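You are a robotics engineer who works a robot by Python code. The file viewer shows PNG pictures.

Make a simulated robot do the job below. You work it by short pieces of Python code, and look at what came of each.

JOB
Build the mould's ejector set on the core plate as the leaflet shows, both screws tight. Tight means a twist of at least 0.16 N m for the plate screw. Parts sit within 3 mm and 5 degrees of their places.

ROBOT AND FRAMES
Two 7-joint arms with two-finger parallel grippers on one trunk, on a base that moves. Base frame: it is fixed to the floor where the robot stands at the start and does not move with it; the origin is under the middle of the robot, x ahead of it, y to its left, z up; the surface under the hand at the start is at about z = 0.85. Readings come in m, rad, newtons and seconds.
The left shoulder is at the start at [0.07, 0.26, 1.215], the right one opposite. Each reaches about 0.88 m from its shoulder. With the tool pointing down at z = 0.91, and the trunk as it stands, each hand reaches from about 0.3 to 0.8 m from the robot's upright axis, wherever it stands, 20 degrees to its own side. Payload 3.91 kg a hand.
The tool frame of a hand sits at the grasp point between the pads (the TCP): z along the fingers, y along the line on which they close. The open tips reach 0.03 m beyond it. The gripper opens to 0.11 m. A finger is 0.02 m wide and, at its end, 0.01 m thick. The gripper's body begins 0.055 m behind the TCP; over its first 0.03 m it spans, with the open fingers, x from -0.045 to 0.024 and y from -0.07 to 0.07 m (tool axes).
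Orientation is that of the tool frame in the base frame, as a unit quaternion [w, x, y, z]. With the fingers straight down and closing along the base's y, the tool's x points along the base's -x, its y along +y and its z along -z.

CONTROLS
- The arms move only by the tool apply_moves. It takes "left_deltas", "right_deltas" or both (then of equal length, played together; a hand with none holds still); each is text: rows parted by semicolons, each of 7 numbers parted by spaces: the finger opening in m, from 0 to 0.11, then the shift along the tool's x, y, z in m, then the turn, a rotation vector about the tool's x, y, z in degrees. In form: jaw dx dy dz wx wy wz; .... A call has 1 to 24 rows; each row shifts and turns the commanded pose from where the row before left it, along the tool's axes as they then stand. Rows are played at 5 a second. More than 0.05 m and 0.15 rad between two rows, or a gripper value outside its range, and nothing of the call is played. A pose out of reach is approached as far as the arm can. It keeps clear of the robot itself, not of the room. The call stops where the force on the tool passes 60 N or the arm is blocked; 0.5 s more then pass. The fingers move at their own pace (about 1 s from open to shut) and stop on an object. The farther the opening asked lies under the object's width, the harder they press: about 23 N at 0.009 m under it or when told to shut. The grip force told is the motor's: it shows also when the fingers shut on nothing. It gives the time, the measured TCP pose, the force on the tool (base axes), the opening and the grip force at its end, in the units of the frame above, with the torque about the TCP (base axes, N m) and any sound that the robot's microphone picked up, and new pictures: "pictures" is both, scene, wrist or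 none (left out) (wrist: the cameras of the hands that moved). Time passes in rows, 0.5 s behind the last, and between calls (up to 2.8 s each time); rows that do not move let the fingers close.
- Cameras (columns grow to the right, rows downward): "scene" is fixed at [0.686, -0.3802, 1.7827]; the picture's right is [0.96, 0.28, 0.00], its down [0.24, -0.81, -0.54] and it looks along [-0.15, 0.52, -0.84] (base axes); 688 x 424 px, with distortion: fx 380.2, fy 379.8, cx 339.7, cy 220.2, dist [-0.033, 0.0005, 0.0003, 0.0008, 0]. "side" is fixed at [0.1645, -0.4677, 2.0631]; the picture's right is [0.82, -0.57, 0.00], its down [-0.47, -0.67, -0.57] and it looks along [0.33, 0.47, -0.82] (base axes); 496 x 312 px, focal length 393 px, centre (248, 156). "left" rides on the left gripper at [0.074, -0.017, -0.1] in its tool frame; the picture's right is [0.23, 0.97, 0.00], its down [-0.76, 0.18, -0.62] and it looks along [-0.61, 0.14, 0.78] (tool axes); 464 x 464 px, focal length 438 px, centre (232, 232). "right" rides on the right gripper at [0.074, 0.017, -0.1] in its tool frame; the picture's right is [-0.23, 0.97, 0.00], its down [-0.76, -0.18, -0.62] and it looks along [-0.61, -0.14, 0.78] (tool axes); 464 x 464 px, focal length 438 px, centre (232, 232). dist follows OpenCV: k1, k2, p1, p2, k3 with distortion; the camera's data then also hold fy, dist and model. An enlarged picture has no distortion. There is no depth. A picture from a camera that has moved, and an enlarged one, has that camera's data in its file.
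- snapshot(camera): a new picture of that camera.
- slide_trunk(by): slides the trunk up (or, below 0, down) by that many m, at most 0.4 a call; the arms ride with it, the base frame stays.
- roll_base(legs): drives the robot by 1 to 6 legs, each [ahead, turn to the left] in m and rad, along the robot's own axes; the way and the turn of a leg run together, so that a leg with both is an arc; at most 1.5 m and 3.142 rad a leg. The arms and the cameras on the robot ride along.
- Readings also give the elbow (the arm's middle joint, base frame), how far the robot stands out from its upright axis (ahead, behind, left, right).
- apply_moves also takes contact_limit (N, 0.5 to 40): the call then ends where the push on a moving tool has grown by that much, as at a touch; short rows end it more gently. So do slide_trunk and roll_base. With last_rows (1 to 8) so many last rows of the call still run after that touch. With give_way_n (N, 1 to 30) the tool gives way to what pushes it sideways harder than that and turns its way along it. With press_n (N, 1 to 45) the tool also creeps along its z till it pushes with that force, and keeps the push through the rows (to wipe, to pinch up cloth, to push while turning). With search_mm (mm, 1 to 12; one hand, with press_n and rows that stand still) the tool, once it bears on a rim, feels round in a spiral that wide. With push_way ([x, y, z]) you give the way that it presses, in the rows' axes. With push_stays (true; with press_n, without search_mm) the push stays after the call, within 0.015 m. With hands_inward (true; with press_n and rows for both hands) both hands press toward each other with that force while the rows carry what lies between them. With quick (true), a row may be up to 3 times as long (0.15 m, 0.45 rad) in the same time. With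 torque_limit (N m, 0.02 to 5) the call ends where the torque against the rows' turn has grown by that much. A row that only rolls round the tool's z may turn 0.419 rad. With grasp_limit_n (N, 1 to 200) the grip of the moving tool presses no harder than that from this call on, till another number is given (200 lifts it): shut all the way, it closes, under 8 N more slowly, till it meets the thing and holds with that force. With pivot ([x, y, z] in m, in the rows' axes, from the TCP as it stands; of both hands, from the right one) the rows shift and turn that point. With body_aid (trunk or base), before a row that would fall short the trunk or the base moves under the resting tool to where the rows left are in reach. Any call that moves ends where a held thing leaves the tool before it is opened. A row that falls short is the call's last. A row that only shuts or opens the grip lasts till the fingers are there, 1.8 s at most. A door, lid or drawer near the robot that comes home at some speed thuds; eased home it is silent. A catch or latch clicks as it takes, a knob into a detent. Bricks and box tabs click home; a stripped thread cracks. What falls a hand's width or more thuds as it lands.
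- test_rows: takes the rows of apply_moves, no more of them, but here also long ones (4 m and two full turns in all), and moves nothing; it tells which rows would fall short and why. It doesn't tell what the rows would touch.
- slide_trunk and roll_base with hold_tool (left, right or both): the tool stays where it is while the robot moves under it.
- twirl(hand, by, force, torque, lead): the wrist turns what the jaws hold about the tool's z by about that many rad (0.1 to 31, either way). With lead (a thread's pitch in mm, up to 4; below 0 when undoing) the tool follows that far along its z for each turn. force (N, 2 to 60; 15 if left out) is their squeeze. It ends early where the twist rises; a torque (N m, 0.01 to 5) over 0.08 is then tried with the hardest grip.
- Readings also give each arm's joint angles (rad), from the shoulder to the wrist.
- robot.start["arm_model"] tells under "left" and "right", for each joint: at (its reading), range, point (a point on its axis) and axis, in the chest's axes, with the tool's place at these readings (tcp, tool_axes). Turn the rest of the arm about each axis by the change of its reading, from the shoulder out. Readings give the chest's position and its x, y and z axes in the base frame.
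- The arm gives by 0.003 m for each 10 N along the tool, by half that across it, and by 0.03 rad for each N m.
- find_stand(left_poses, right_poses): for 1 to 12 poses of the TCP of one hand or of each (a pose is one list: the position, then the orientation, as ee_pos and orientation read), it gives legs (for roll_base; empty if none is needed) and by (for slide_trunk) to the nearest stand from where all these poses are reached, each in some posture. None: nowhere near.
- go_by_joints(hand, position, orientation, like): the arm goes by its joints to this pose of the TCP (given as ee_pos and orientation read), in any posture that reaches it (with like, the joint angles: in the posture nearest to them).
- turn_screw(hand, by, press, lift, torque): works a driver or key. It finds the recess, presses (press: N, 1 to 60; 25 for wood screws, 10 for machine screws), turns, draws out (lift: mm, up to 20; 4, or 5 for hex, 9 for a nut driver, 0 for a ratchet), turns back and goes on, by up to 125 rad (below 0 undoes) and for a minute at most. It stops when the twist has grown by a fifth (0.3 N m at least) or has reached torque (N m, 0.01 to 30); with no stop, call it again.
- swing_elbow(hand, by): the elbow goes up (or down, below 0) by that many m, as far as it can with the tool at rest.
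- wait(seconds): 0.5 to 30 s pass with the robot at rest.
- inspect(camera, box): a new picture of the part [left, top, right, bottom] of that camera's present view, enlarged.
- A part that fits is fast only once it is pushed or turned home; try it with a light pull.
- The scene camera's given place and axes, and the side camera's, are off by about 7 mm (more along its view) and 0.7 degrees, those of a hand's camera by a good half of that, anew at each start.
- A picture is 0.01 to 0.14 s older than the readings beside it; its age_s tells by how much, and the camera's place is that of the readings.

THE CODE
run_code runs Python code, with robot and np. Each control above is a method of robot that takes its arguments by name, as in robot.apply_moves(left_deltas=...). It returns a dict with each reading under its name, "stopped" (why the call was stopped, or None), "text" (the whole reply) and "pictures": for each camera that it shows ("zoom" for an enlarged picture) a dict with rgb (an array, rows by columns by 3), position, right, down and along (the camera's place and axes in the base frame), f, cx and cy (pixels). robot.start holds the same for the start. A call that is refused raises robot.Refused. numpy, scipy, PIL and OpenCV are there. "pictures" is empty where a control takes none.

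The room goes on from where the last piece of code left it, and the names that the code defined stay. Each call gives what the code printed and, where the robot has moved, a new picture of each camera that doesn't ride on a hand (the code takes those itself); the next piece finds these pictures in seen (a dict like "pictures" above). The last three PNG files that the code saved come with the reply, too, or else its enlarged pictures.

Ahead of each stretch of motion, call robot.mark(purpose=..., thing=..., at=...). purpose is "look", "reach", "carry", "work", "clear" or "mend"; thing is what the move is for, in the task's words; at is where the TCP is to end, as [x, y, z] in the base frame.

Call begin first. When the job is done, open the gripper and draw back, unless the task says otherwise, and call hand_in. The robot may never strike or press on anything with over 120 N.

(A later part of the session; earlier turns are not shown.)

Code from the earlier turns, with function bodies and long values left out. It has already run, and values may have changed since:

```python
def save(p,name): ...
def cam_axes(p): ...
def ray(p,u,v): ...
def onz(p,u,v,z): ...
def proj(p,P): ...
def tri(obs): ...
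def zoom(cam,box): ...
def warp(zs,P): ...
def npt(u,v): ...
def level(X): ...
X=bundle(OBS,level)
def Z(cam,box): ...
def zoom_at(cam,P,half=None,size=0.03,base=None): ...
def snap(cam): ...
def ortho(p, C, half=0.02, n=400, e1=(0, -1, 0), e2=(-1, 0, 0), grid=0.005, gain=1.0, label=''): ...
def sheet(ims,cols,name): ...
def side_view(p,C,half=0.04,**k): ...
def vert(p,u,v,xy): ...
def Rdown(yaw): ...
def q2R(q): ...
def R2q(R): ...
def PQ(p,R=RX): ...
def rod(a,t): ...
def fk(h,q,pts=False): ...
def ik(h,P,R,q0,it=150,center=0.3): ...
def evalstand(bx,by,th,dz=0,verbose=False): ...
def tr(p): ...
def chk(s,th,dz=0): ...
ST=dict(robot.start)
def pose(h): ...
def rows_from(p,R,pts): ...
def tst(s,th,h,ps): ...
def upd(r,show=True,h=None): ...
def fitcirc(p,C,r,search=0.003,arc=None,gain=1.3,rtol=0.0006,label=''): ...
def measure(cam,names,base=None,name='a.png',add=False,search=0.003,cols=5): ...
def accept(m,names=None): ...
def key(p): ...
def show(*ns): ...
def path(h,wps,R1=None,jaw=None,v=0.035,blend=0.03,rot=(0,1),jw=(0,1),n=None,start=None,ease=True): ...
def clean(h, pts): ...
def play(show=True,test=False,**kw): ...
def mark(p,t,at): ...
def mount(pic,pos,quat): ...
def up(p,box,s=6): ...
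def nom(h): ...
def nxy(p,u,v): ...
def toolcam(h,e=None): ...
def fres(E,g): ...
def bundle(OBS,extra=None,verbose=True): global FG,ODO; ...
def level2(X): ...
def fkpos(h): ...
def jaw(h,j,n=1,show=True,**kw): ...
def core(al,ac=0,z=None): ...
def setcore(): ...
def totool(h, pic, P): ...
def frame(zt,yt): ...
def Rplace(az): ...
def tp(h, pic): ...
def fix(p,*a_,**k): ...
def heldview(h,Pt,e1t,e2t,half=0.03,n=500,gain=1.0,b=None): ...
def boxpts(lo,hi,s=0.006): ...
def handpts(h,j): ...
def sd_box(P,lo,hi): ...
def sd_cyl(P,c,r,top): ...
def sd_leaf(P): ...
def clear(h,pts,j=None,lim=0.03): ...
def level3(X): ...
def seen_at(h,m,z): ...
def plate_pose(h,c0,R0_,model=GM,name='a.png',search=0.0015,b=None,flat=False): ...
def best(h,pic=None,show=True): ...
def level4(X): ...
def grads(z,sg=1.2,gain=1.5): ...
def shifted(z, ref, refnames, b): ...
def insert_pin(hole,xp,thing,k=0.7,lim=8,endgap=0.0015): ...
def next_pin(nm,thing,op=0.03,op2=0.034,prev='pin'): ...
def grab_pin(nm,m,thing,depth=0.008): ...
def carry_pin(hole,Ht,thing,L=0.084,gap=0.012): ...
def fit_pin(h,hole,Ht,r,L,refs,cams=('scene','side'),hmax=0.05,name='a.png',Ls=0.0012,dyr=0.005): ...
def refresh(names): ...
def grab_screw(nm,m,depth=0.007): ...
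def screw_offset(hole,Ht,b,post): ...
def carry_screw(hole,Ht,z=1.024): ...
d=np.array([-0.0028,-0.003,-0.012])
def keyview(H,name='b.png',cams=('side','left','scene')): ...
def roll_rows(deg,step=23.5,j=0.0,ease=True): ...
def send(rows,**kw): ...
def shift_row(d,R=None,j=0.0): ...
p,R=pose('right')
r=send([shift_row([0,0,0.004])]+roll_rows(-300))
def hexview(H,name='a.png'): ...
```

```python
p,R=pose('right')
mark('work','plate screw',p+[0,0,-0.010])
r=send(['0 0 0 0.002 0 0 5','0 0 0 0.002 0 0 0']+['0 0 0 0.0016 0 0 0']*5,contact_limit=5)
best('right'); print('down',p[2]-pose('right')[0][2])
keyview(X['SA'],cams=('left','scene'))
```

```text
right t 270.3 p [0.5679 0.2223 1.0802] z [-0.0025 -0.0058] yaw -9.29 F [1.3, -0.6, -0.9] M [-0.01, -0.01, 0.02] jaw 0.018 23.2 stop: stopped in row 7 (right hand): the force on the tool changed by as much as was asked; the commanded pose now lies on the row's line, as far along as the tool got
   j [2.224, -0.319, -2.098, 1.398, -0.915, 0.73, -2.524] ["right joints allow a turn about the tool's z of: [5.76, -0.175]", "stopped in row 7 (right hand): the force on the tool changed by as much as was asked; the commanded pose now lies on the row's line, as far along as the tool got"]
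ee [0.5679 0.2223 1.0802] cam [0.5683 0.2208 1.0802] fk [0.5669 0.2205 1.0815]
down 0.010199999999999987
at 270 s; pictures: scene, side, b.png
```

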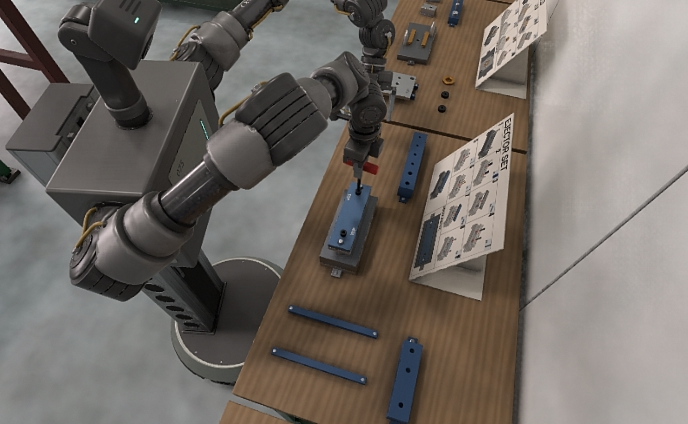

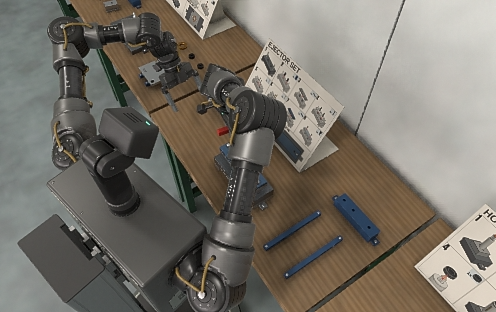

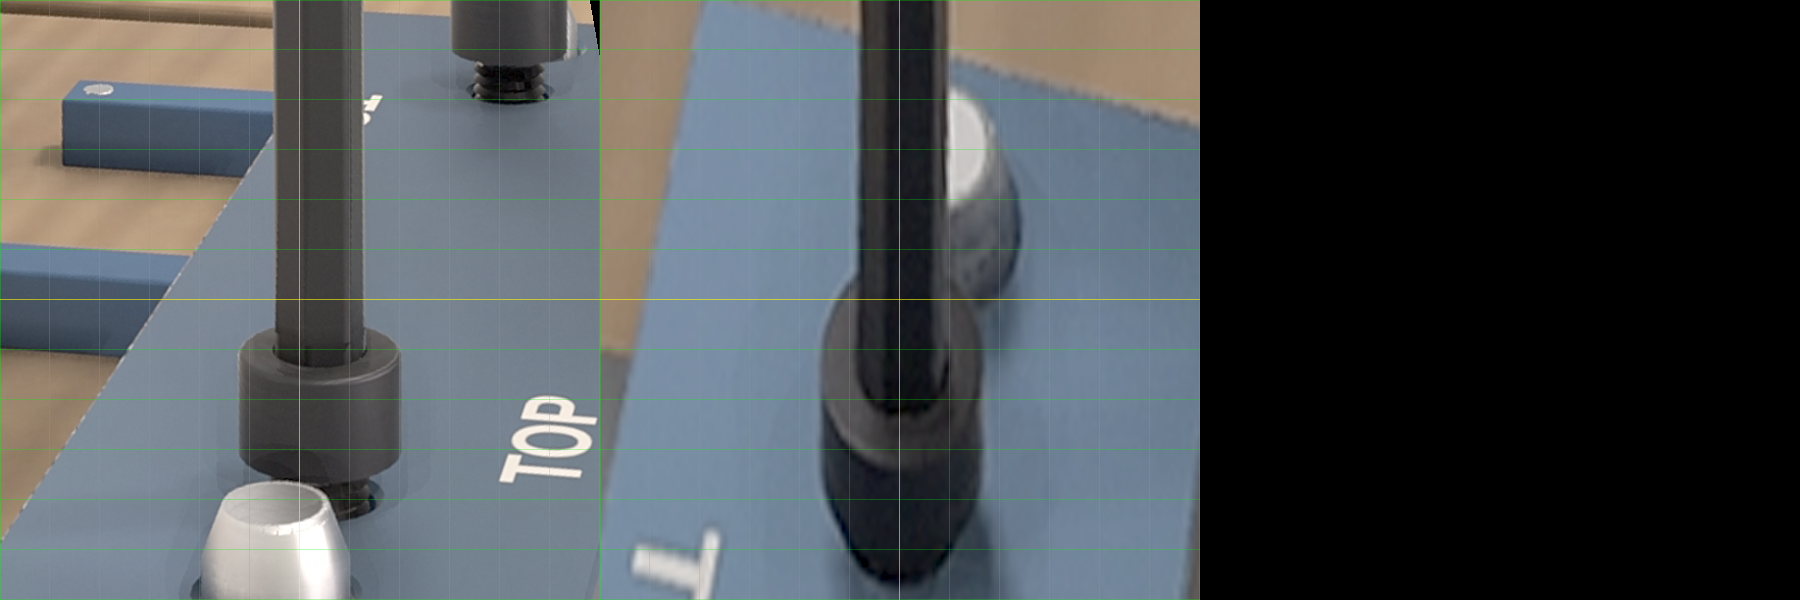

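```python
p,R=pose('right')
mark('work','plate screw',p+[0,0,-0.0013])
r=send(roll_rows(300,step=20),press_n=5,torque_limit=0.2)
best('right'); print('down',p[2]-pose('right')[0][2])
keyview(X['SA'],cams=('side','left','scene'))
```

```text
right t 274.2 p [0.5673 0.2225 1.0791] z [ 0.0045 -0.0001] yaw 50.41 F [1.3, 0.2, 3.3] M [0.03, -0.11, -0.02] jaw 0.018 23.4 stop: None
   j [1.963, -0.279, -1.686, 1.246, -1.48, 0.424, 2.443] ["right joints allow a turn about the tool's z of: [0.524, -2.793]"]
ee [0.5673 0.2225 1.0791] cam [0.5676 0.221  1.0779] fk [0.5658 0.2207 1.0798]
down 0.001100000000000101
at 274 s; pictures: scene, side, b.png
```

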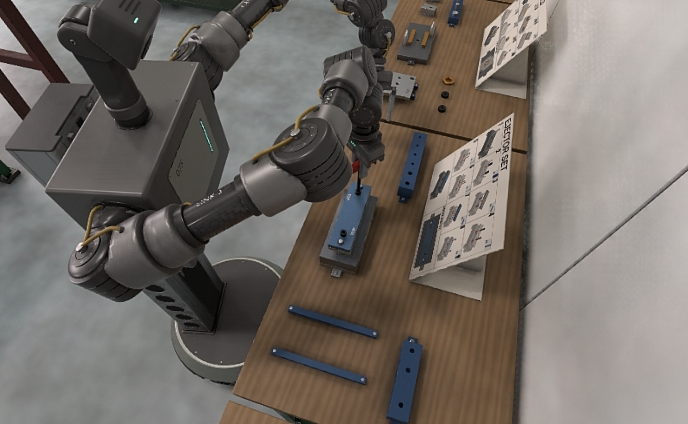

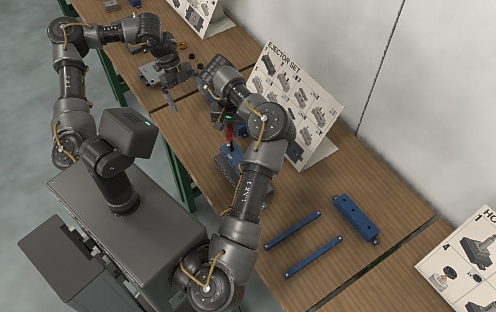

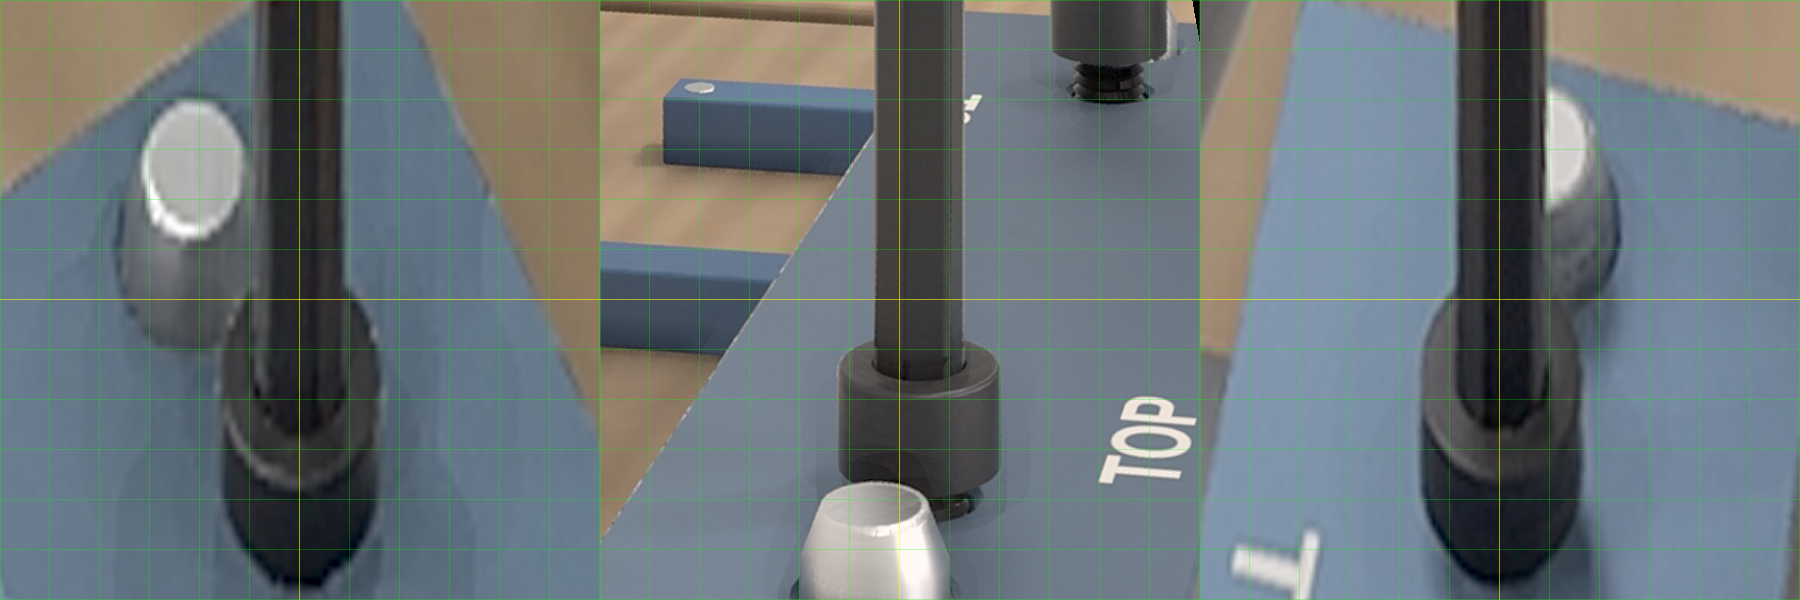

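```python
def windback(H,deg=302,up=0.010):
    p,R=pose('right'); mark('work','plate screw',p+[0,0,up])
    r=send(['0 0 0 %.4f 0 0 0'%(-up*0.4),'0 0 0 %.4f 0 0 0'%(-up*0.45),'0 0 0 %.4f 0 0 0'%(-up*0.15)]+roll_rows(-deg))
    best('right'); keyview(H,cams=('side','left','scene')); hexview(H)
windback(X['SA']-[0,0,0.0027])
```

```text
right t 278.2 p [0.5666 0.221  1.0859] z [-0.0043 -0.0037] yaw -7.57 F [0.7, -0.6, -1.9] M [-0.02, 0.03, 0.0] jaw 0.018 22.9 stop: None
   j [2.255, -0.323, -2.126, 1.41, -0.86, 0.756, -2.525] ["right joints allow a turn about the tool's z of: [5.76, 0.0]"]
ee [0.5666 0.221  1.0859] cam [0.5683 0.2213 1.0858] fk [0.5678 0.2212 1.0878]
at 278 s; pictures: scene, side, b.png, a.png
```

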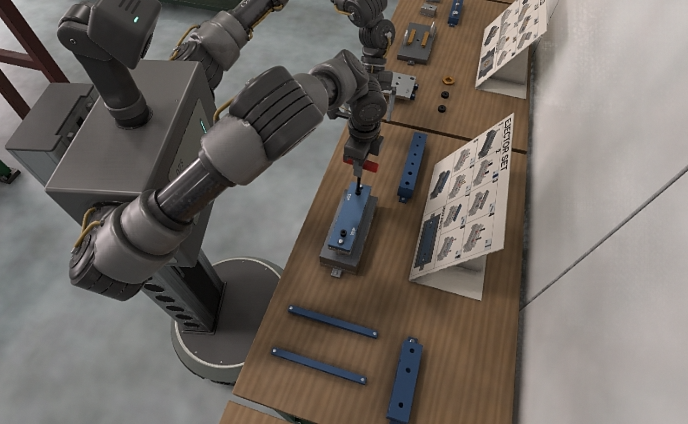

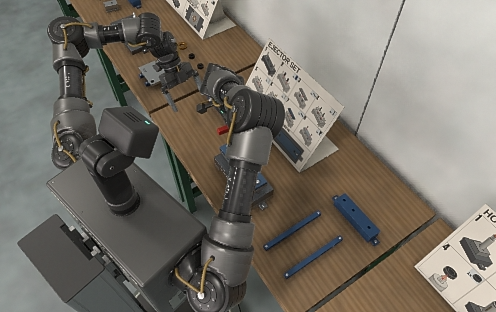

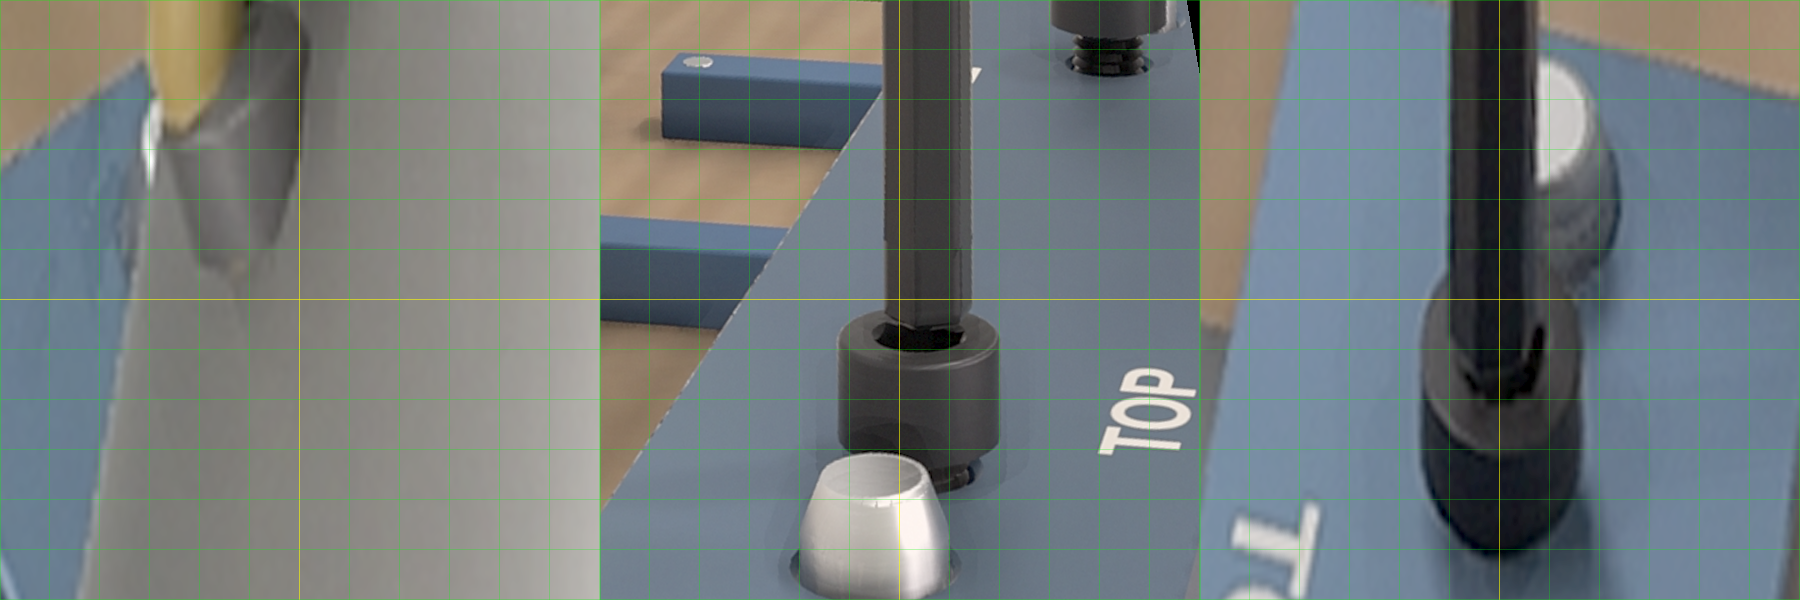

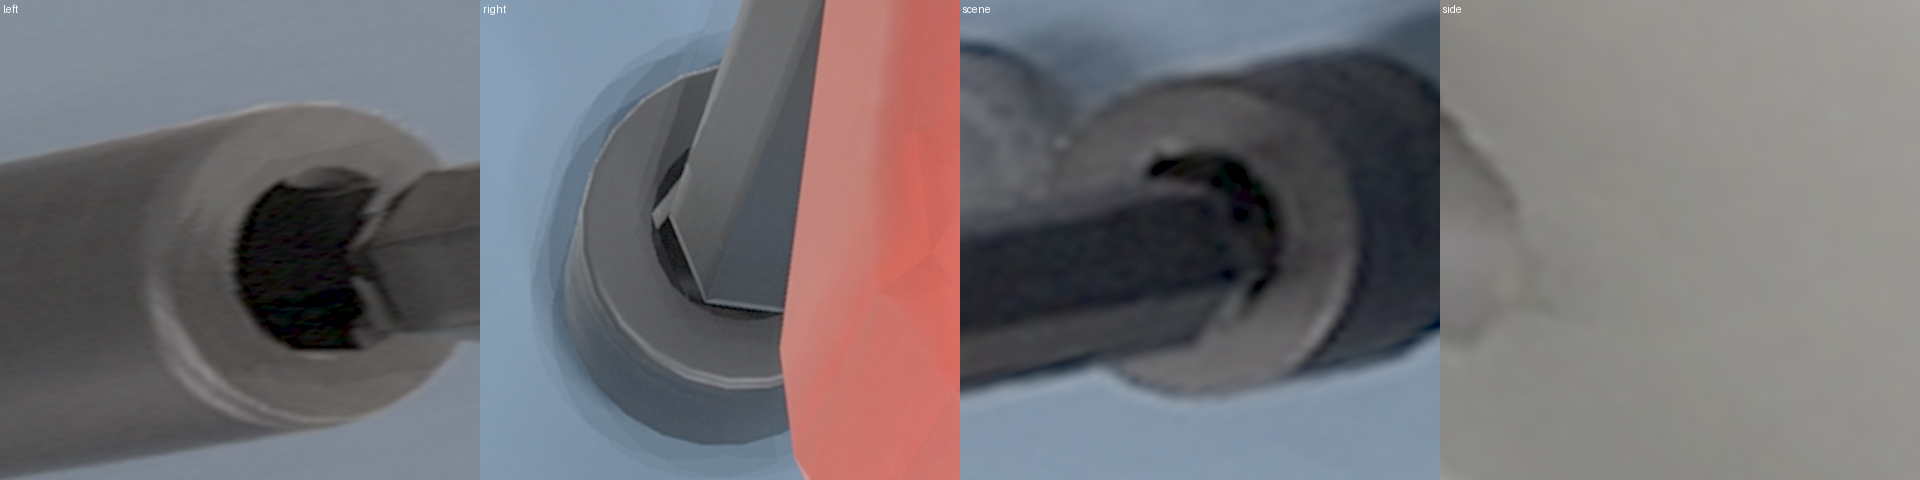

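```python
def seat(dxy,turn=0,depth=0.0095):
    p,R=pose('right'); pb=best('right',None,False); t=R.inv().apply([dxy[0],dxy[1],0])
    mark('work','plate screw',p+[dxy[0],dxy[1],-depth+0.002])
    n=int(np.ceil(depth/0.0017))
    r=send(['0 %.5f %.5f 0.0003 0 0 %.2f'%(t[0],t[1],turn)]+['0 0 0 %.5f 0 0 0'%(depth/n)]*n,contact_limit=5)
    z=best('right',None,False)[2]; print('down',round(pb[2]-z,4),'z',round(z,4)); return z
z=seat([0.0009,0],-2)
if z<1.0812:
    p,R=pose('right'); mark('work','plate screw',p+[0,0,-0.0013])
    r=send(roll_rows(300,step=20),press_n=5,torque_limit=0.2); best('right')
keyview(X['SA']-[0,0,0.0027])
```

```text
right t 280.4 p [0.5699 0.2208 1.0788] z [-0.0078  0.0044] yaw -5.27 F [-0.5, 1.2, 0.6] M [0.09, 0.07, -0.02] jaw 0.018 23.2 stop: stopped in row 7 (right hand): the force on the tool changed by as much as was asked; the commanded pose now lies on the row's line, as far along as the tool got
   j [2.241, -0.321, -2.138, 1.415, -0.84, 0.742, -2.555] ["right joints allow a turn about the tool's z of: [5.76, 0.0]", "stopped in row 7 (right hand): the force on the tool changed by as much as was asked; the commanded pose now lies on the row's line, as far along as the tool got"]
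down 0.0071 z 1.0788
right t 284.4 p [0.5677 0.2214 1.077 ] z [-0.0054  0.0062] yaw 54.26 F [-0.5, 2.3, 3.1] M [0.18, 0.04, 0.05] jaw 0.018 22.7 stop: None
   j [1.955, -0.272, -1.684, 1.246, -1.478, 0.422, 2.372] ["right joints allow a turn about the tool's z of: [0.524, -2.793]"]
ee [0.5677 0.2214 1.077 ] cam [0.5676 0.2218 1.0763] fk [0.5692 0.2212 1.0787]
at 284 s; pictures: scene, side, b.png
```

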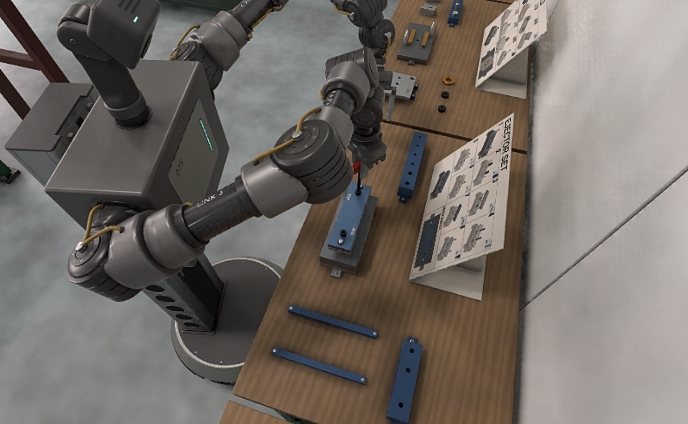

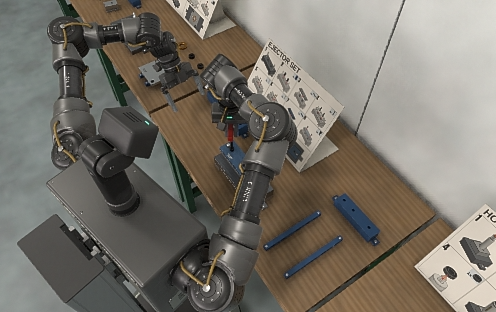

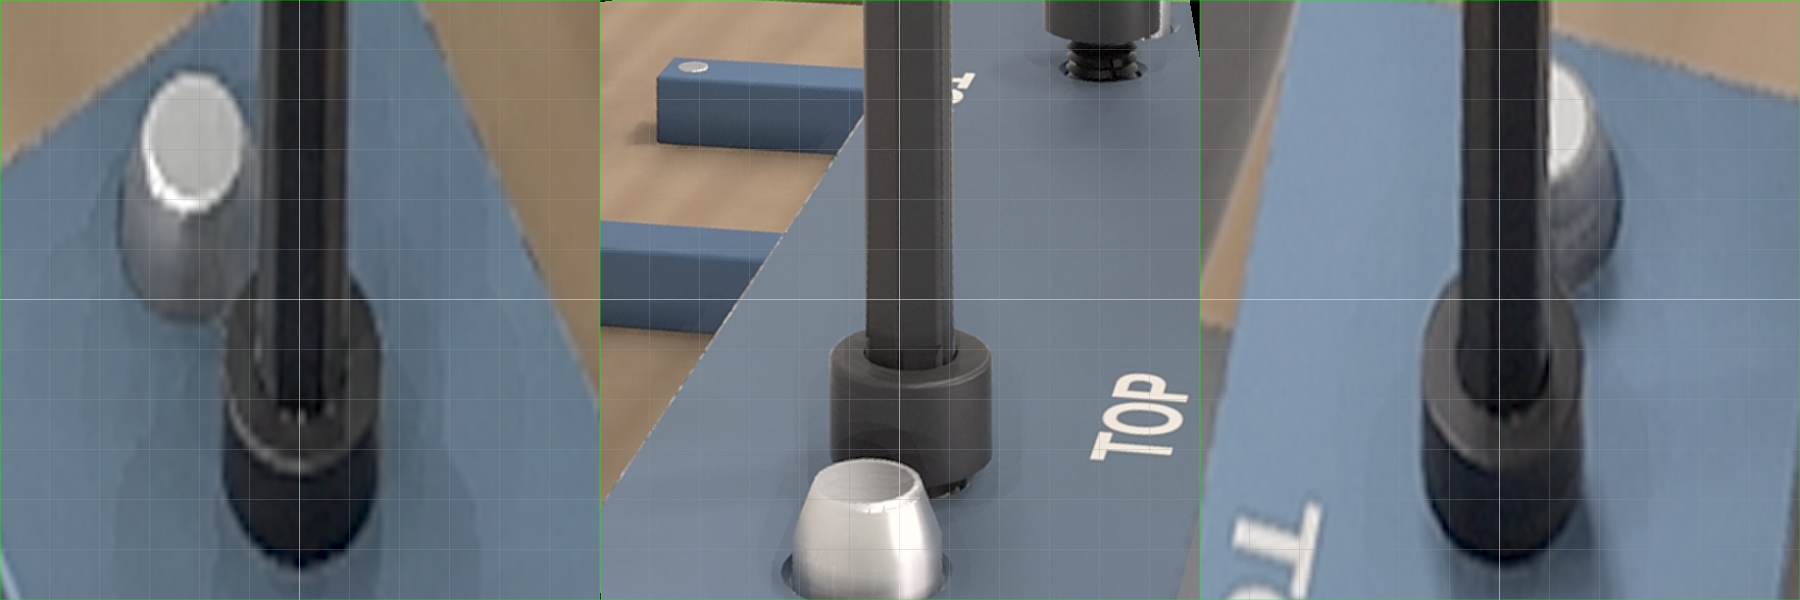

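```python
def gapview(H,name='a.png'):
    z=zoom_at('left',H+[0,0,0.004],size=0.014); save(side_view(z,H+[0,0,0.004],half=0.012,n=960,gain=2.0,grid=0.001),name)
def windback(H,deg=303,up=0.011,V=None):
    p,R=pose('right'); mark('work','plate screw',p+[0,0,up])
    r=send(['0 0 0 %.4f 0 0 0'%(-up*0.4),'0 0 0 %.4f 0 0 0'%(-up*0.45),'0 0 0 %.4f 0 0 0'%(-up*0.15)]+roll_rows(-deg))
    best('right'); keyview(H,cams=('side','left','scene')); hexview(H,'c.png')
    if V is not None: gapview(V)
windback(X['SA']-[0,0,0.004],V=X['VA'])
```

```text
right t 288.5 p [0.5683 0.2217 1.0866] z [-0.    -0.002] yaw -2.41 F [-1.0, -0.5, -1.3] M [0.0, 0.02, 0.0] jaw 0.018 22.6 stop: None
   j [2.253, -0.325, -2.131, 1.408, -0.855, 0.754, -2.611] ["right joints allow a turn about the tool's z of: [5.934, 0.0]"]
ee [0.5683 0.2217 1.0866] cam [0.568  0.2223 1.086 ] fk [0.5686 0.2215 1.0871]
at 288 s; pictures: scene, side, b.png, c.png, a.png
```

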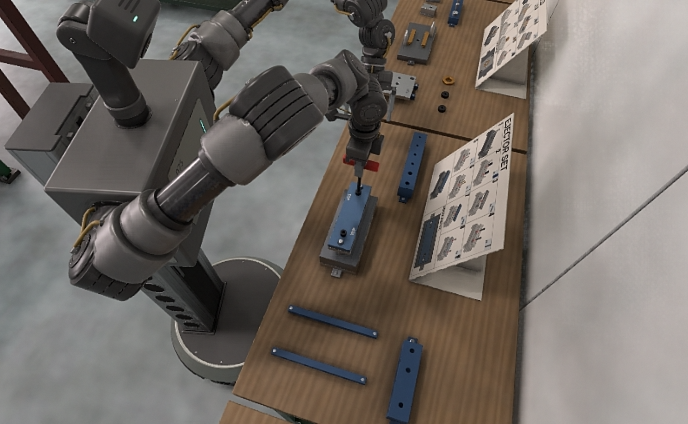

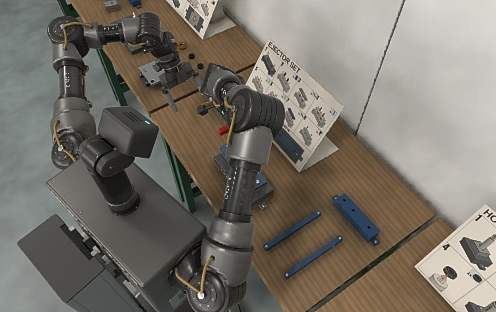

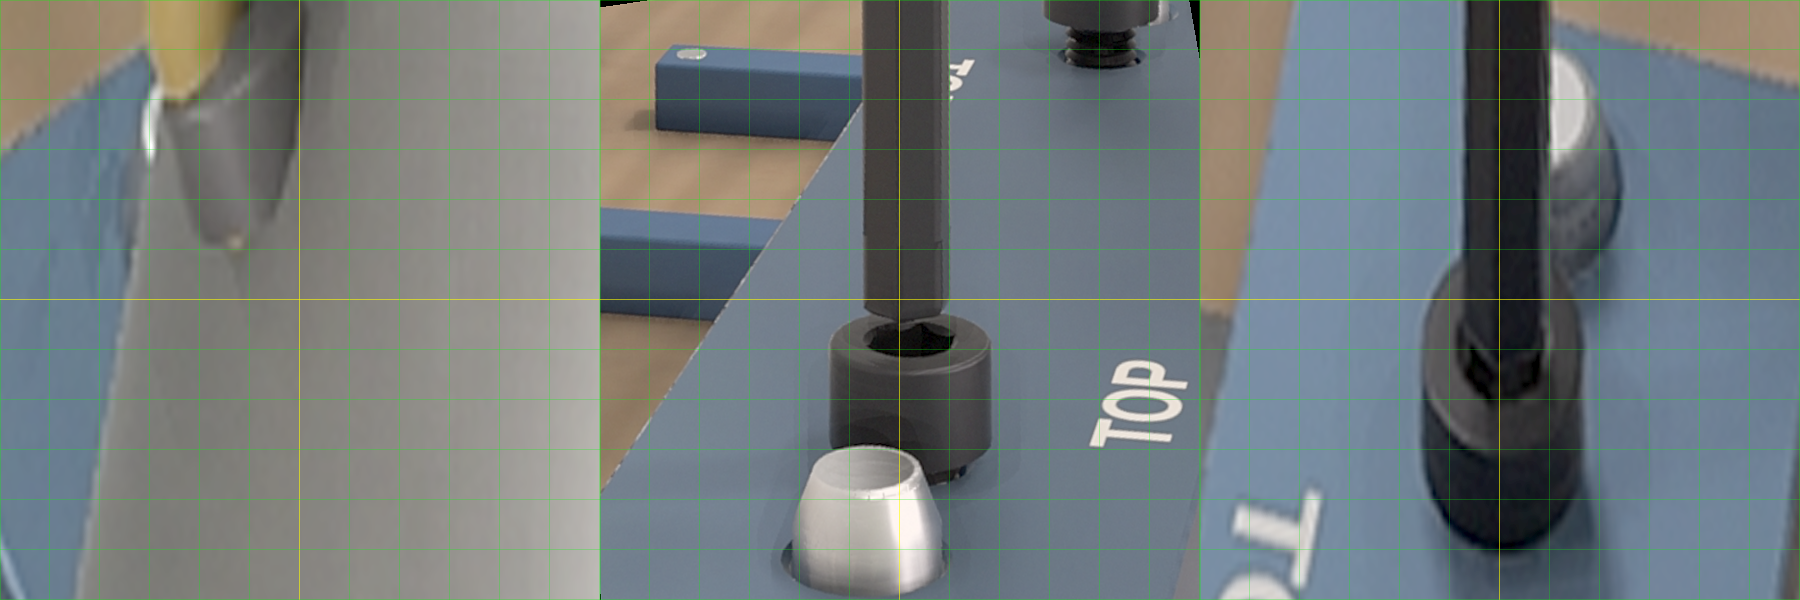

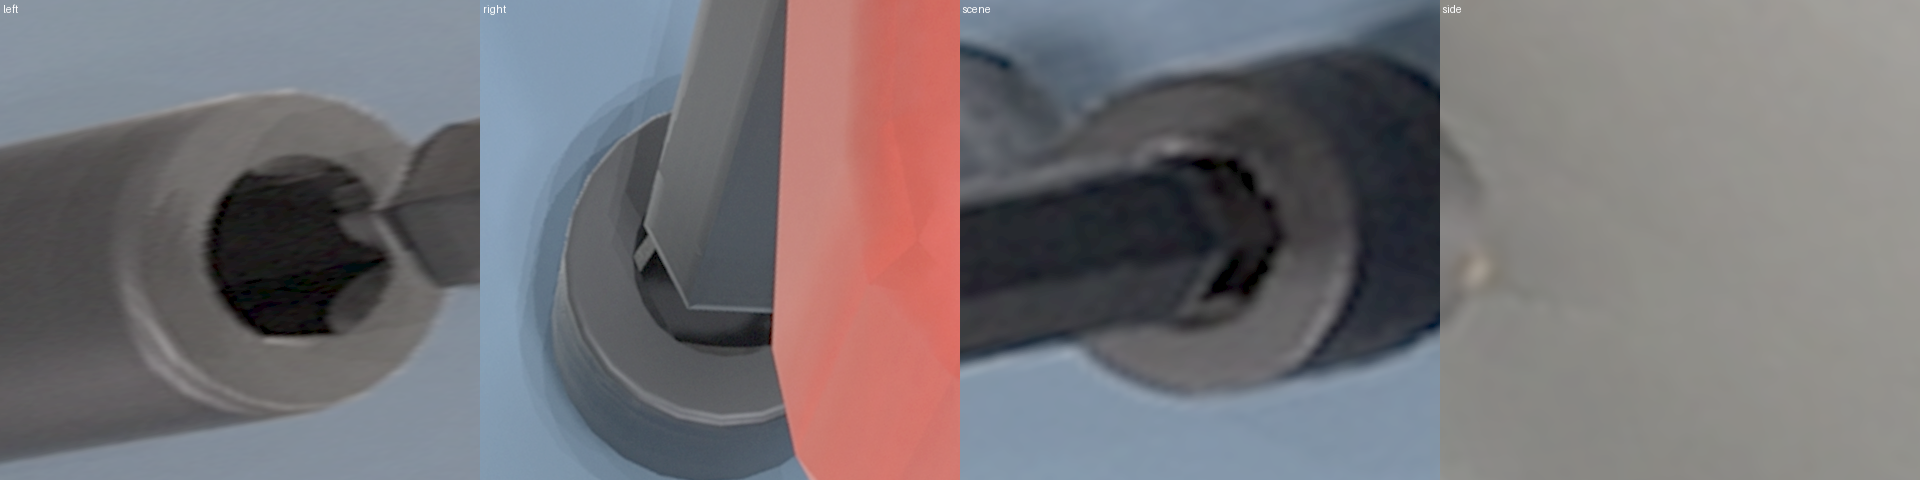

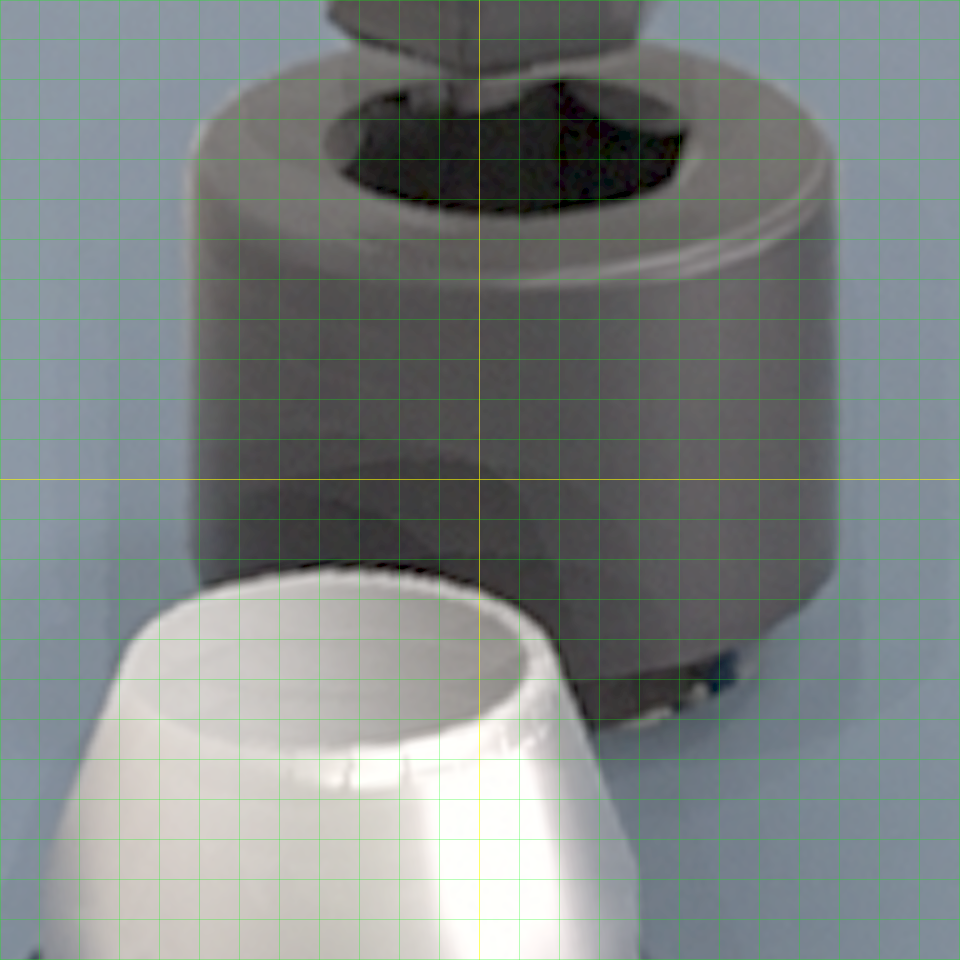

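```python
z=seat([-0.0004,0],2,depth=0.011)
if z<1.0798:
    p,R=pose('right'); mark('work','plate screw',p+[0,0,-0.0013])
    r=send(roll_rows(300,step=20),press_n=5,torque_limit=0.15); best('right')
    if not r['stopped']: windback(X['SA']-[0,0,0.005],deg=302,V=X['VA'])
else: keyview(X['SA']-[0,0,0.004])
```

```text
right t 290.9 p [0.5685 0.2218 1.0782] z [-0.0002 -0.004 ] yaw -4.36 F [1.2, -0.2, 0.6] M [-0.04, 0.0, -0.02] jaw 0.018 22.9 stop: stopped in row 8 (right hand): the force on the tool changed by as much as was asked; the commanded pose now lies on the row's line, as far along as the tool got
   j [2.234, -0.328, -2.133, 1.41, -0.859, 0.735, -2.58] ["right joints allow a turn about the tool's z of: [5.76, 0.0]", "stopped in row 8 (right hand): the force on the tool changed by as much as was asked; the commanded pose now lies on the row's line, as far along as the tool got"]
down 0.0091 z 1.0772
right t 294.7 p [0.5678 0.2213 1.0761] z [0.0035 0.0063] yaw 55.44 F [-0.4, 0.9, 2.7] M [0.17, 0.09, 0.03] jaw 0.018 23.1 stop: None
   j [1.948, -0.272, -1.679, 1.255, -1.478, 0.407, 2.36] ["right joints allow a turn about the tool's z of: [0.524, -2.793]"]
ee [0.5678 0.2213 1.0761] cam [0.5697 0.2212 1.0753] fk [0.5678 0.2213 1.0768]
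right t 298.8 p [0.5678 0.2224 1.0844] z [ 0.004  -0.0001] yaw -2.52 F [-0.2, 0.1, -1.5] M [0.0, -0.03, 0.0] jaw 0.018 23.1 stop: None
   j [2.246, -0.325, -2.121, 1.41, -0.869, 0.742, -2.615] ["right joints allow a turn about the tool's z of: [5.934, 0.0]"]
ee [0.5678 0.2224 1.0844] cam [0.5686 0.2214 1.0847] fk [0.5675 0.222  1.0855]
at 299 s; pictures: scene, side, b.png, c.png, a.png
```

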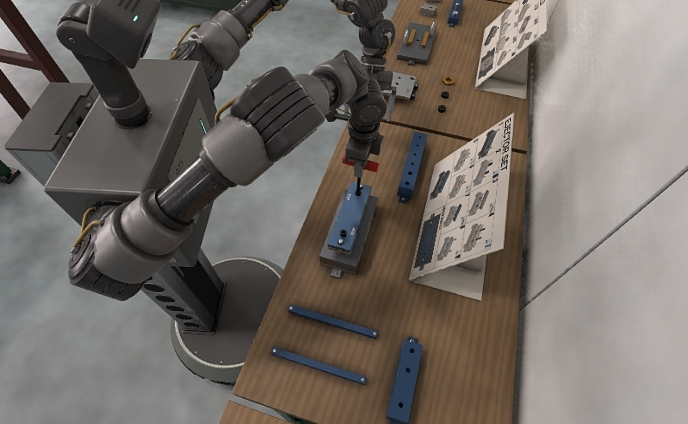

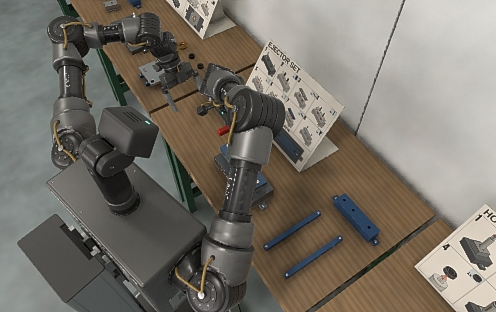

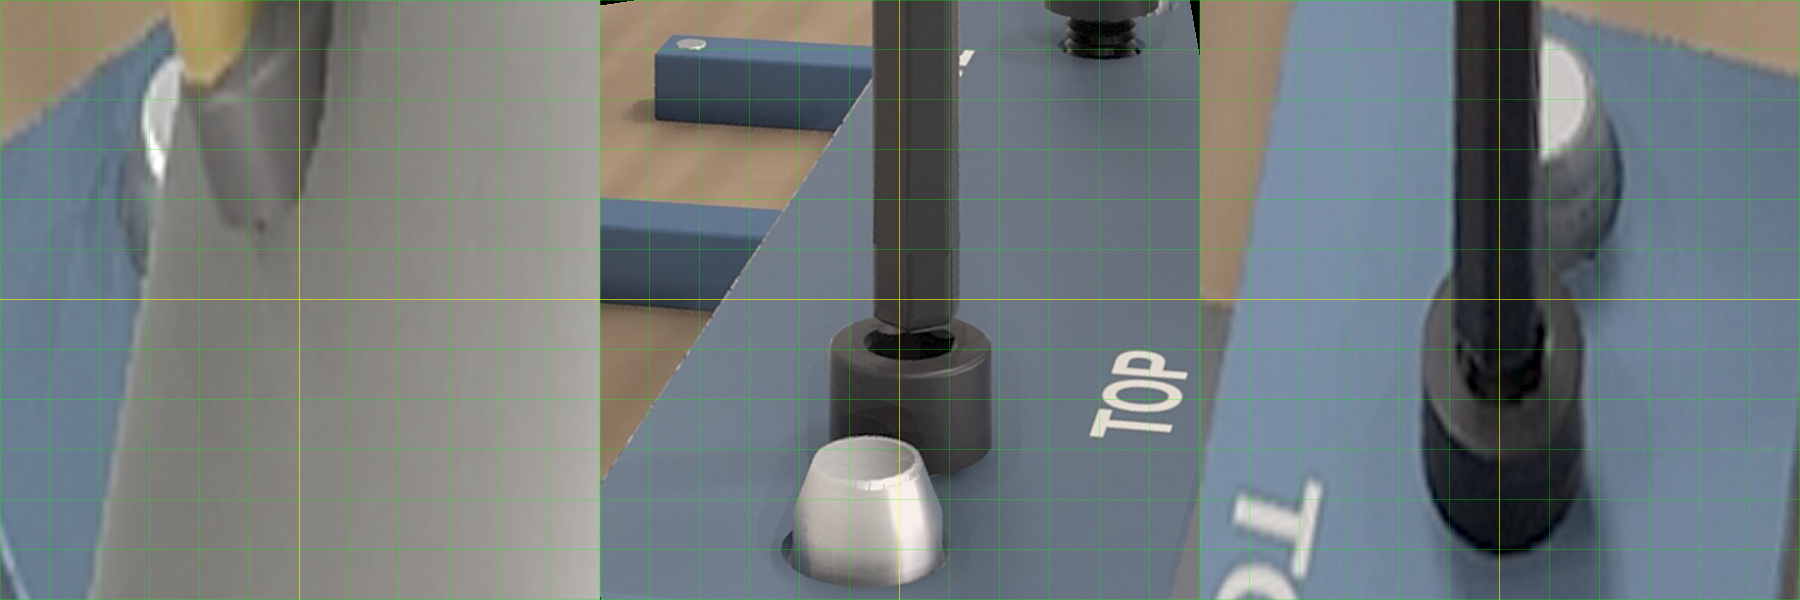

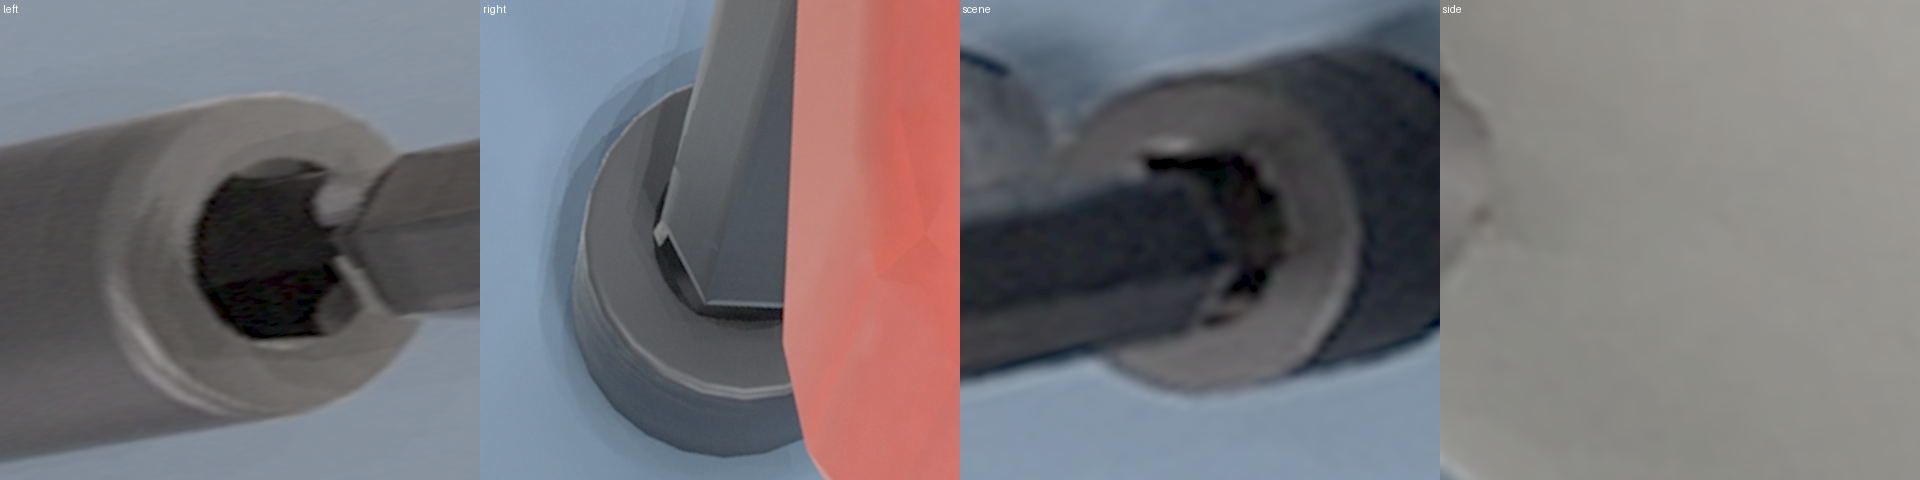

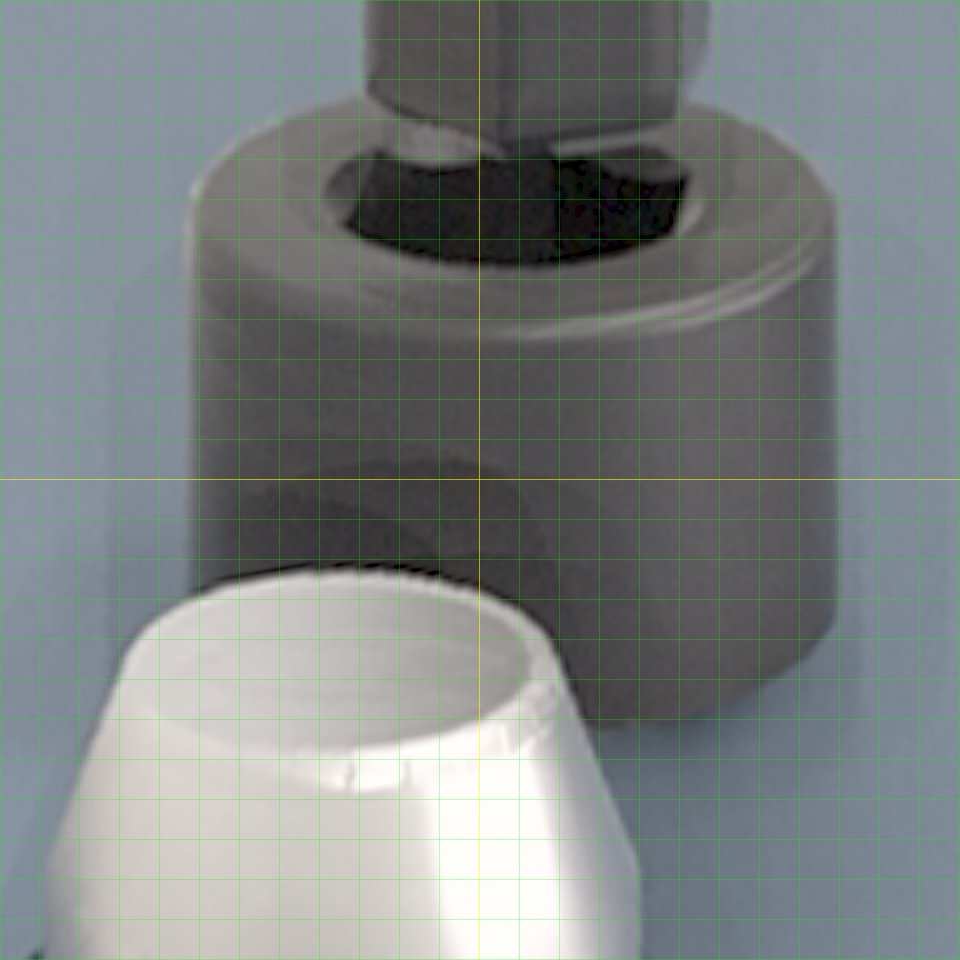

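```python
z=seat([0.0005,0],0,depth=0.0105)
assert z<1.0785
p,R=pose('right'); mark('work','plate screw',p+[0,0,-0.0008])
rows=['0 0 0 0 0 0 %.1f'%a for a in [8,16,18,18,18,16,13,10,8,6]+[5]*14]
r=send(rows,press_n=5,torque_limit=0.12)
gapview(X['VA'])
```

```text
right t 300.7 p [0.5682 0.2204 1.0773] z [-0.0019  0.004 ] yaw -2.63 F [-0.4, 1.3, 1.9] M [0.07, 0.15, -0.02] jaw 0.018 23.0 stop: None
   j [2.227, -0.321, -2.126, 1.417, -0.862, 0.721, -2.609] ["right joints allow a turn about the tool's z of: [5.934, -0.175]"]
down 0.0077 z 1.0769
right t 305.9 p [0.5686 0.2201 1.0757] z [-0.0047  0.0071] yaw 156.57 F [-1.0, 0.6, 7.4] M [0.11, 0.13, 0.01] jaw 0.018 23.2 stop: None
   j [1.943, -0.272, -1.679, 1.246, -1.48, 0.412, 0.585] ["right joints allow a turn about the tool's z of: [2.269, -2.967]"]
at 306 s; pictures: scene, side, a.png
```

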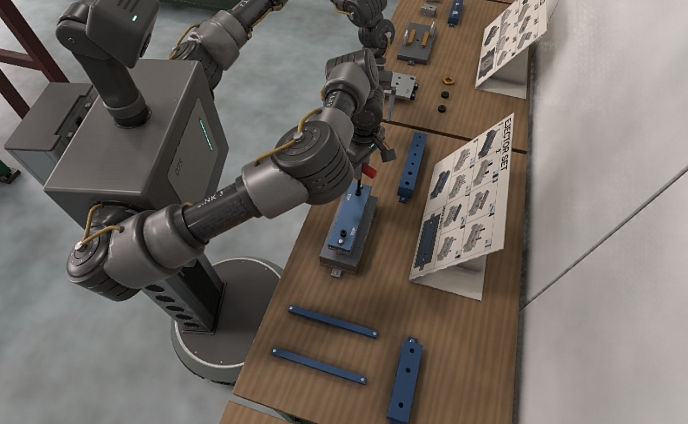

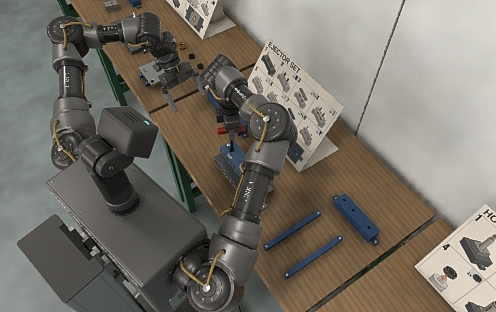

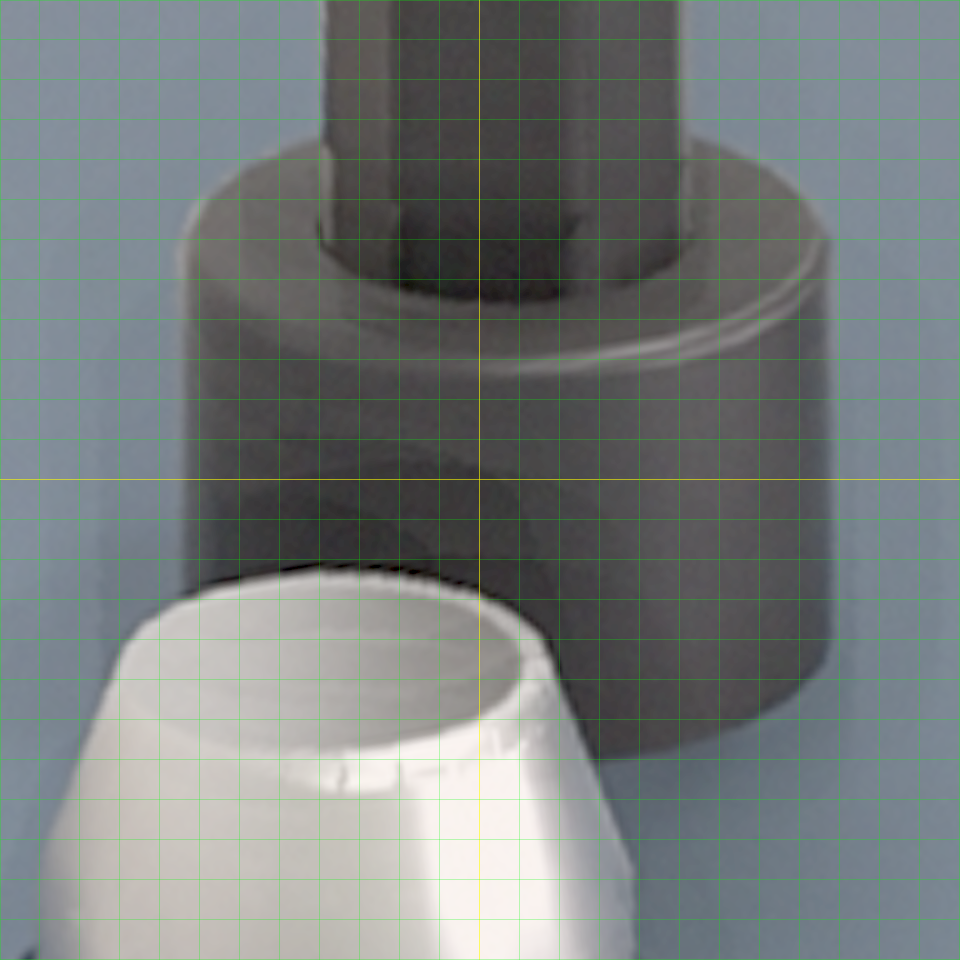

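```python
p,R=pose('right'); mark('work','plate screw',p)
r=send(['0 0 0 0 0 0 4']*24,press_n=5,torque_limit=0.14)
gapview(X['VA'])
```

```text
right t 307.6 p [0.5681 0.2201 1.0757] z [-0.0004  0.0044] yaw 138.06 F [0.7, 0.6, 0.5] M [0.09, 0.04, -0.03] jaw 0.018 23.4 stop: stopped in row 7 (right hand): the torque grew by the amount asked; the commanded pose is now the measured one
   j [1.951, -0.271, -1.688, 1.258, -1.47, 0.415, 0.92] ["right joints allow a turn about the tool's z of: [2.094, -2.967]", 'stopped in row 7 (right hand): the torque grew by the amount asked; the commanded pose is now the measured one']
at 308 s; pictures: scene, side, a.png
```

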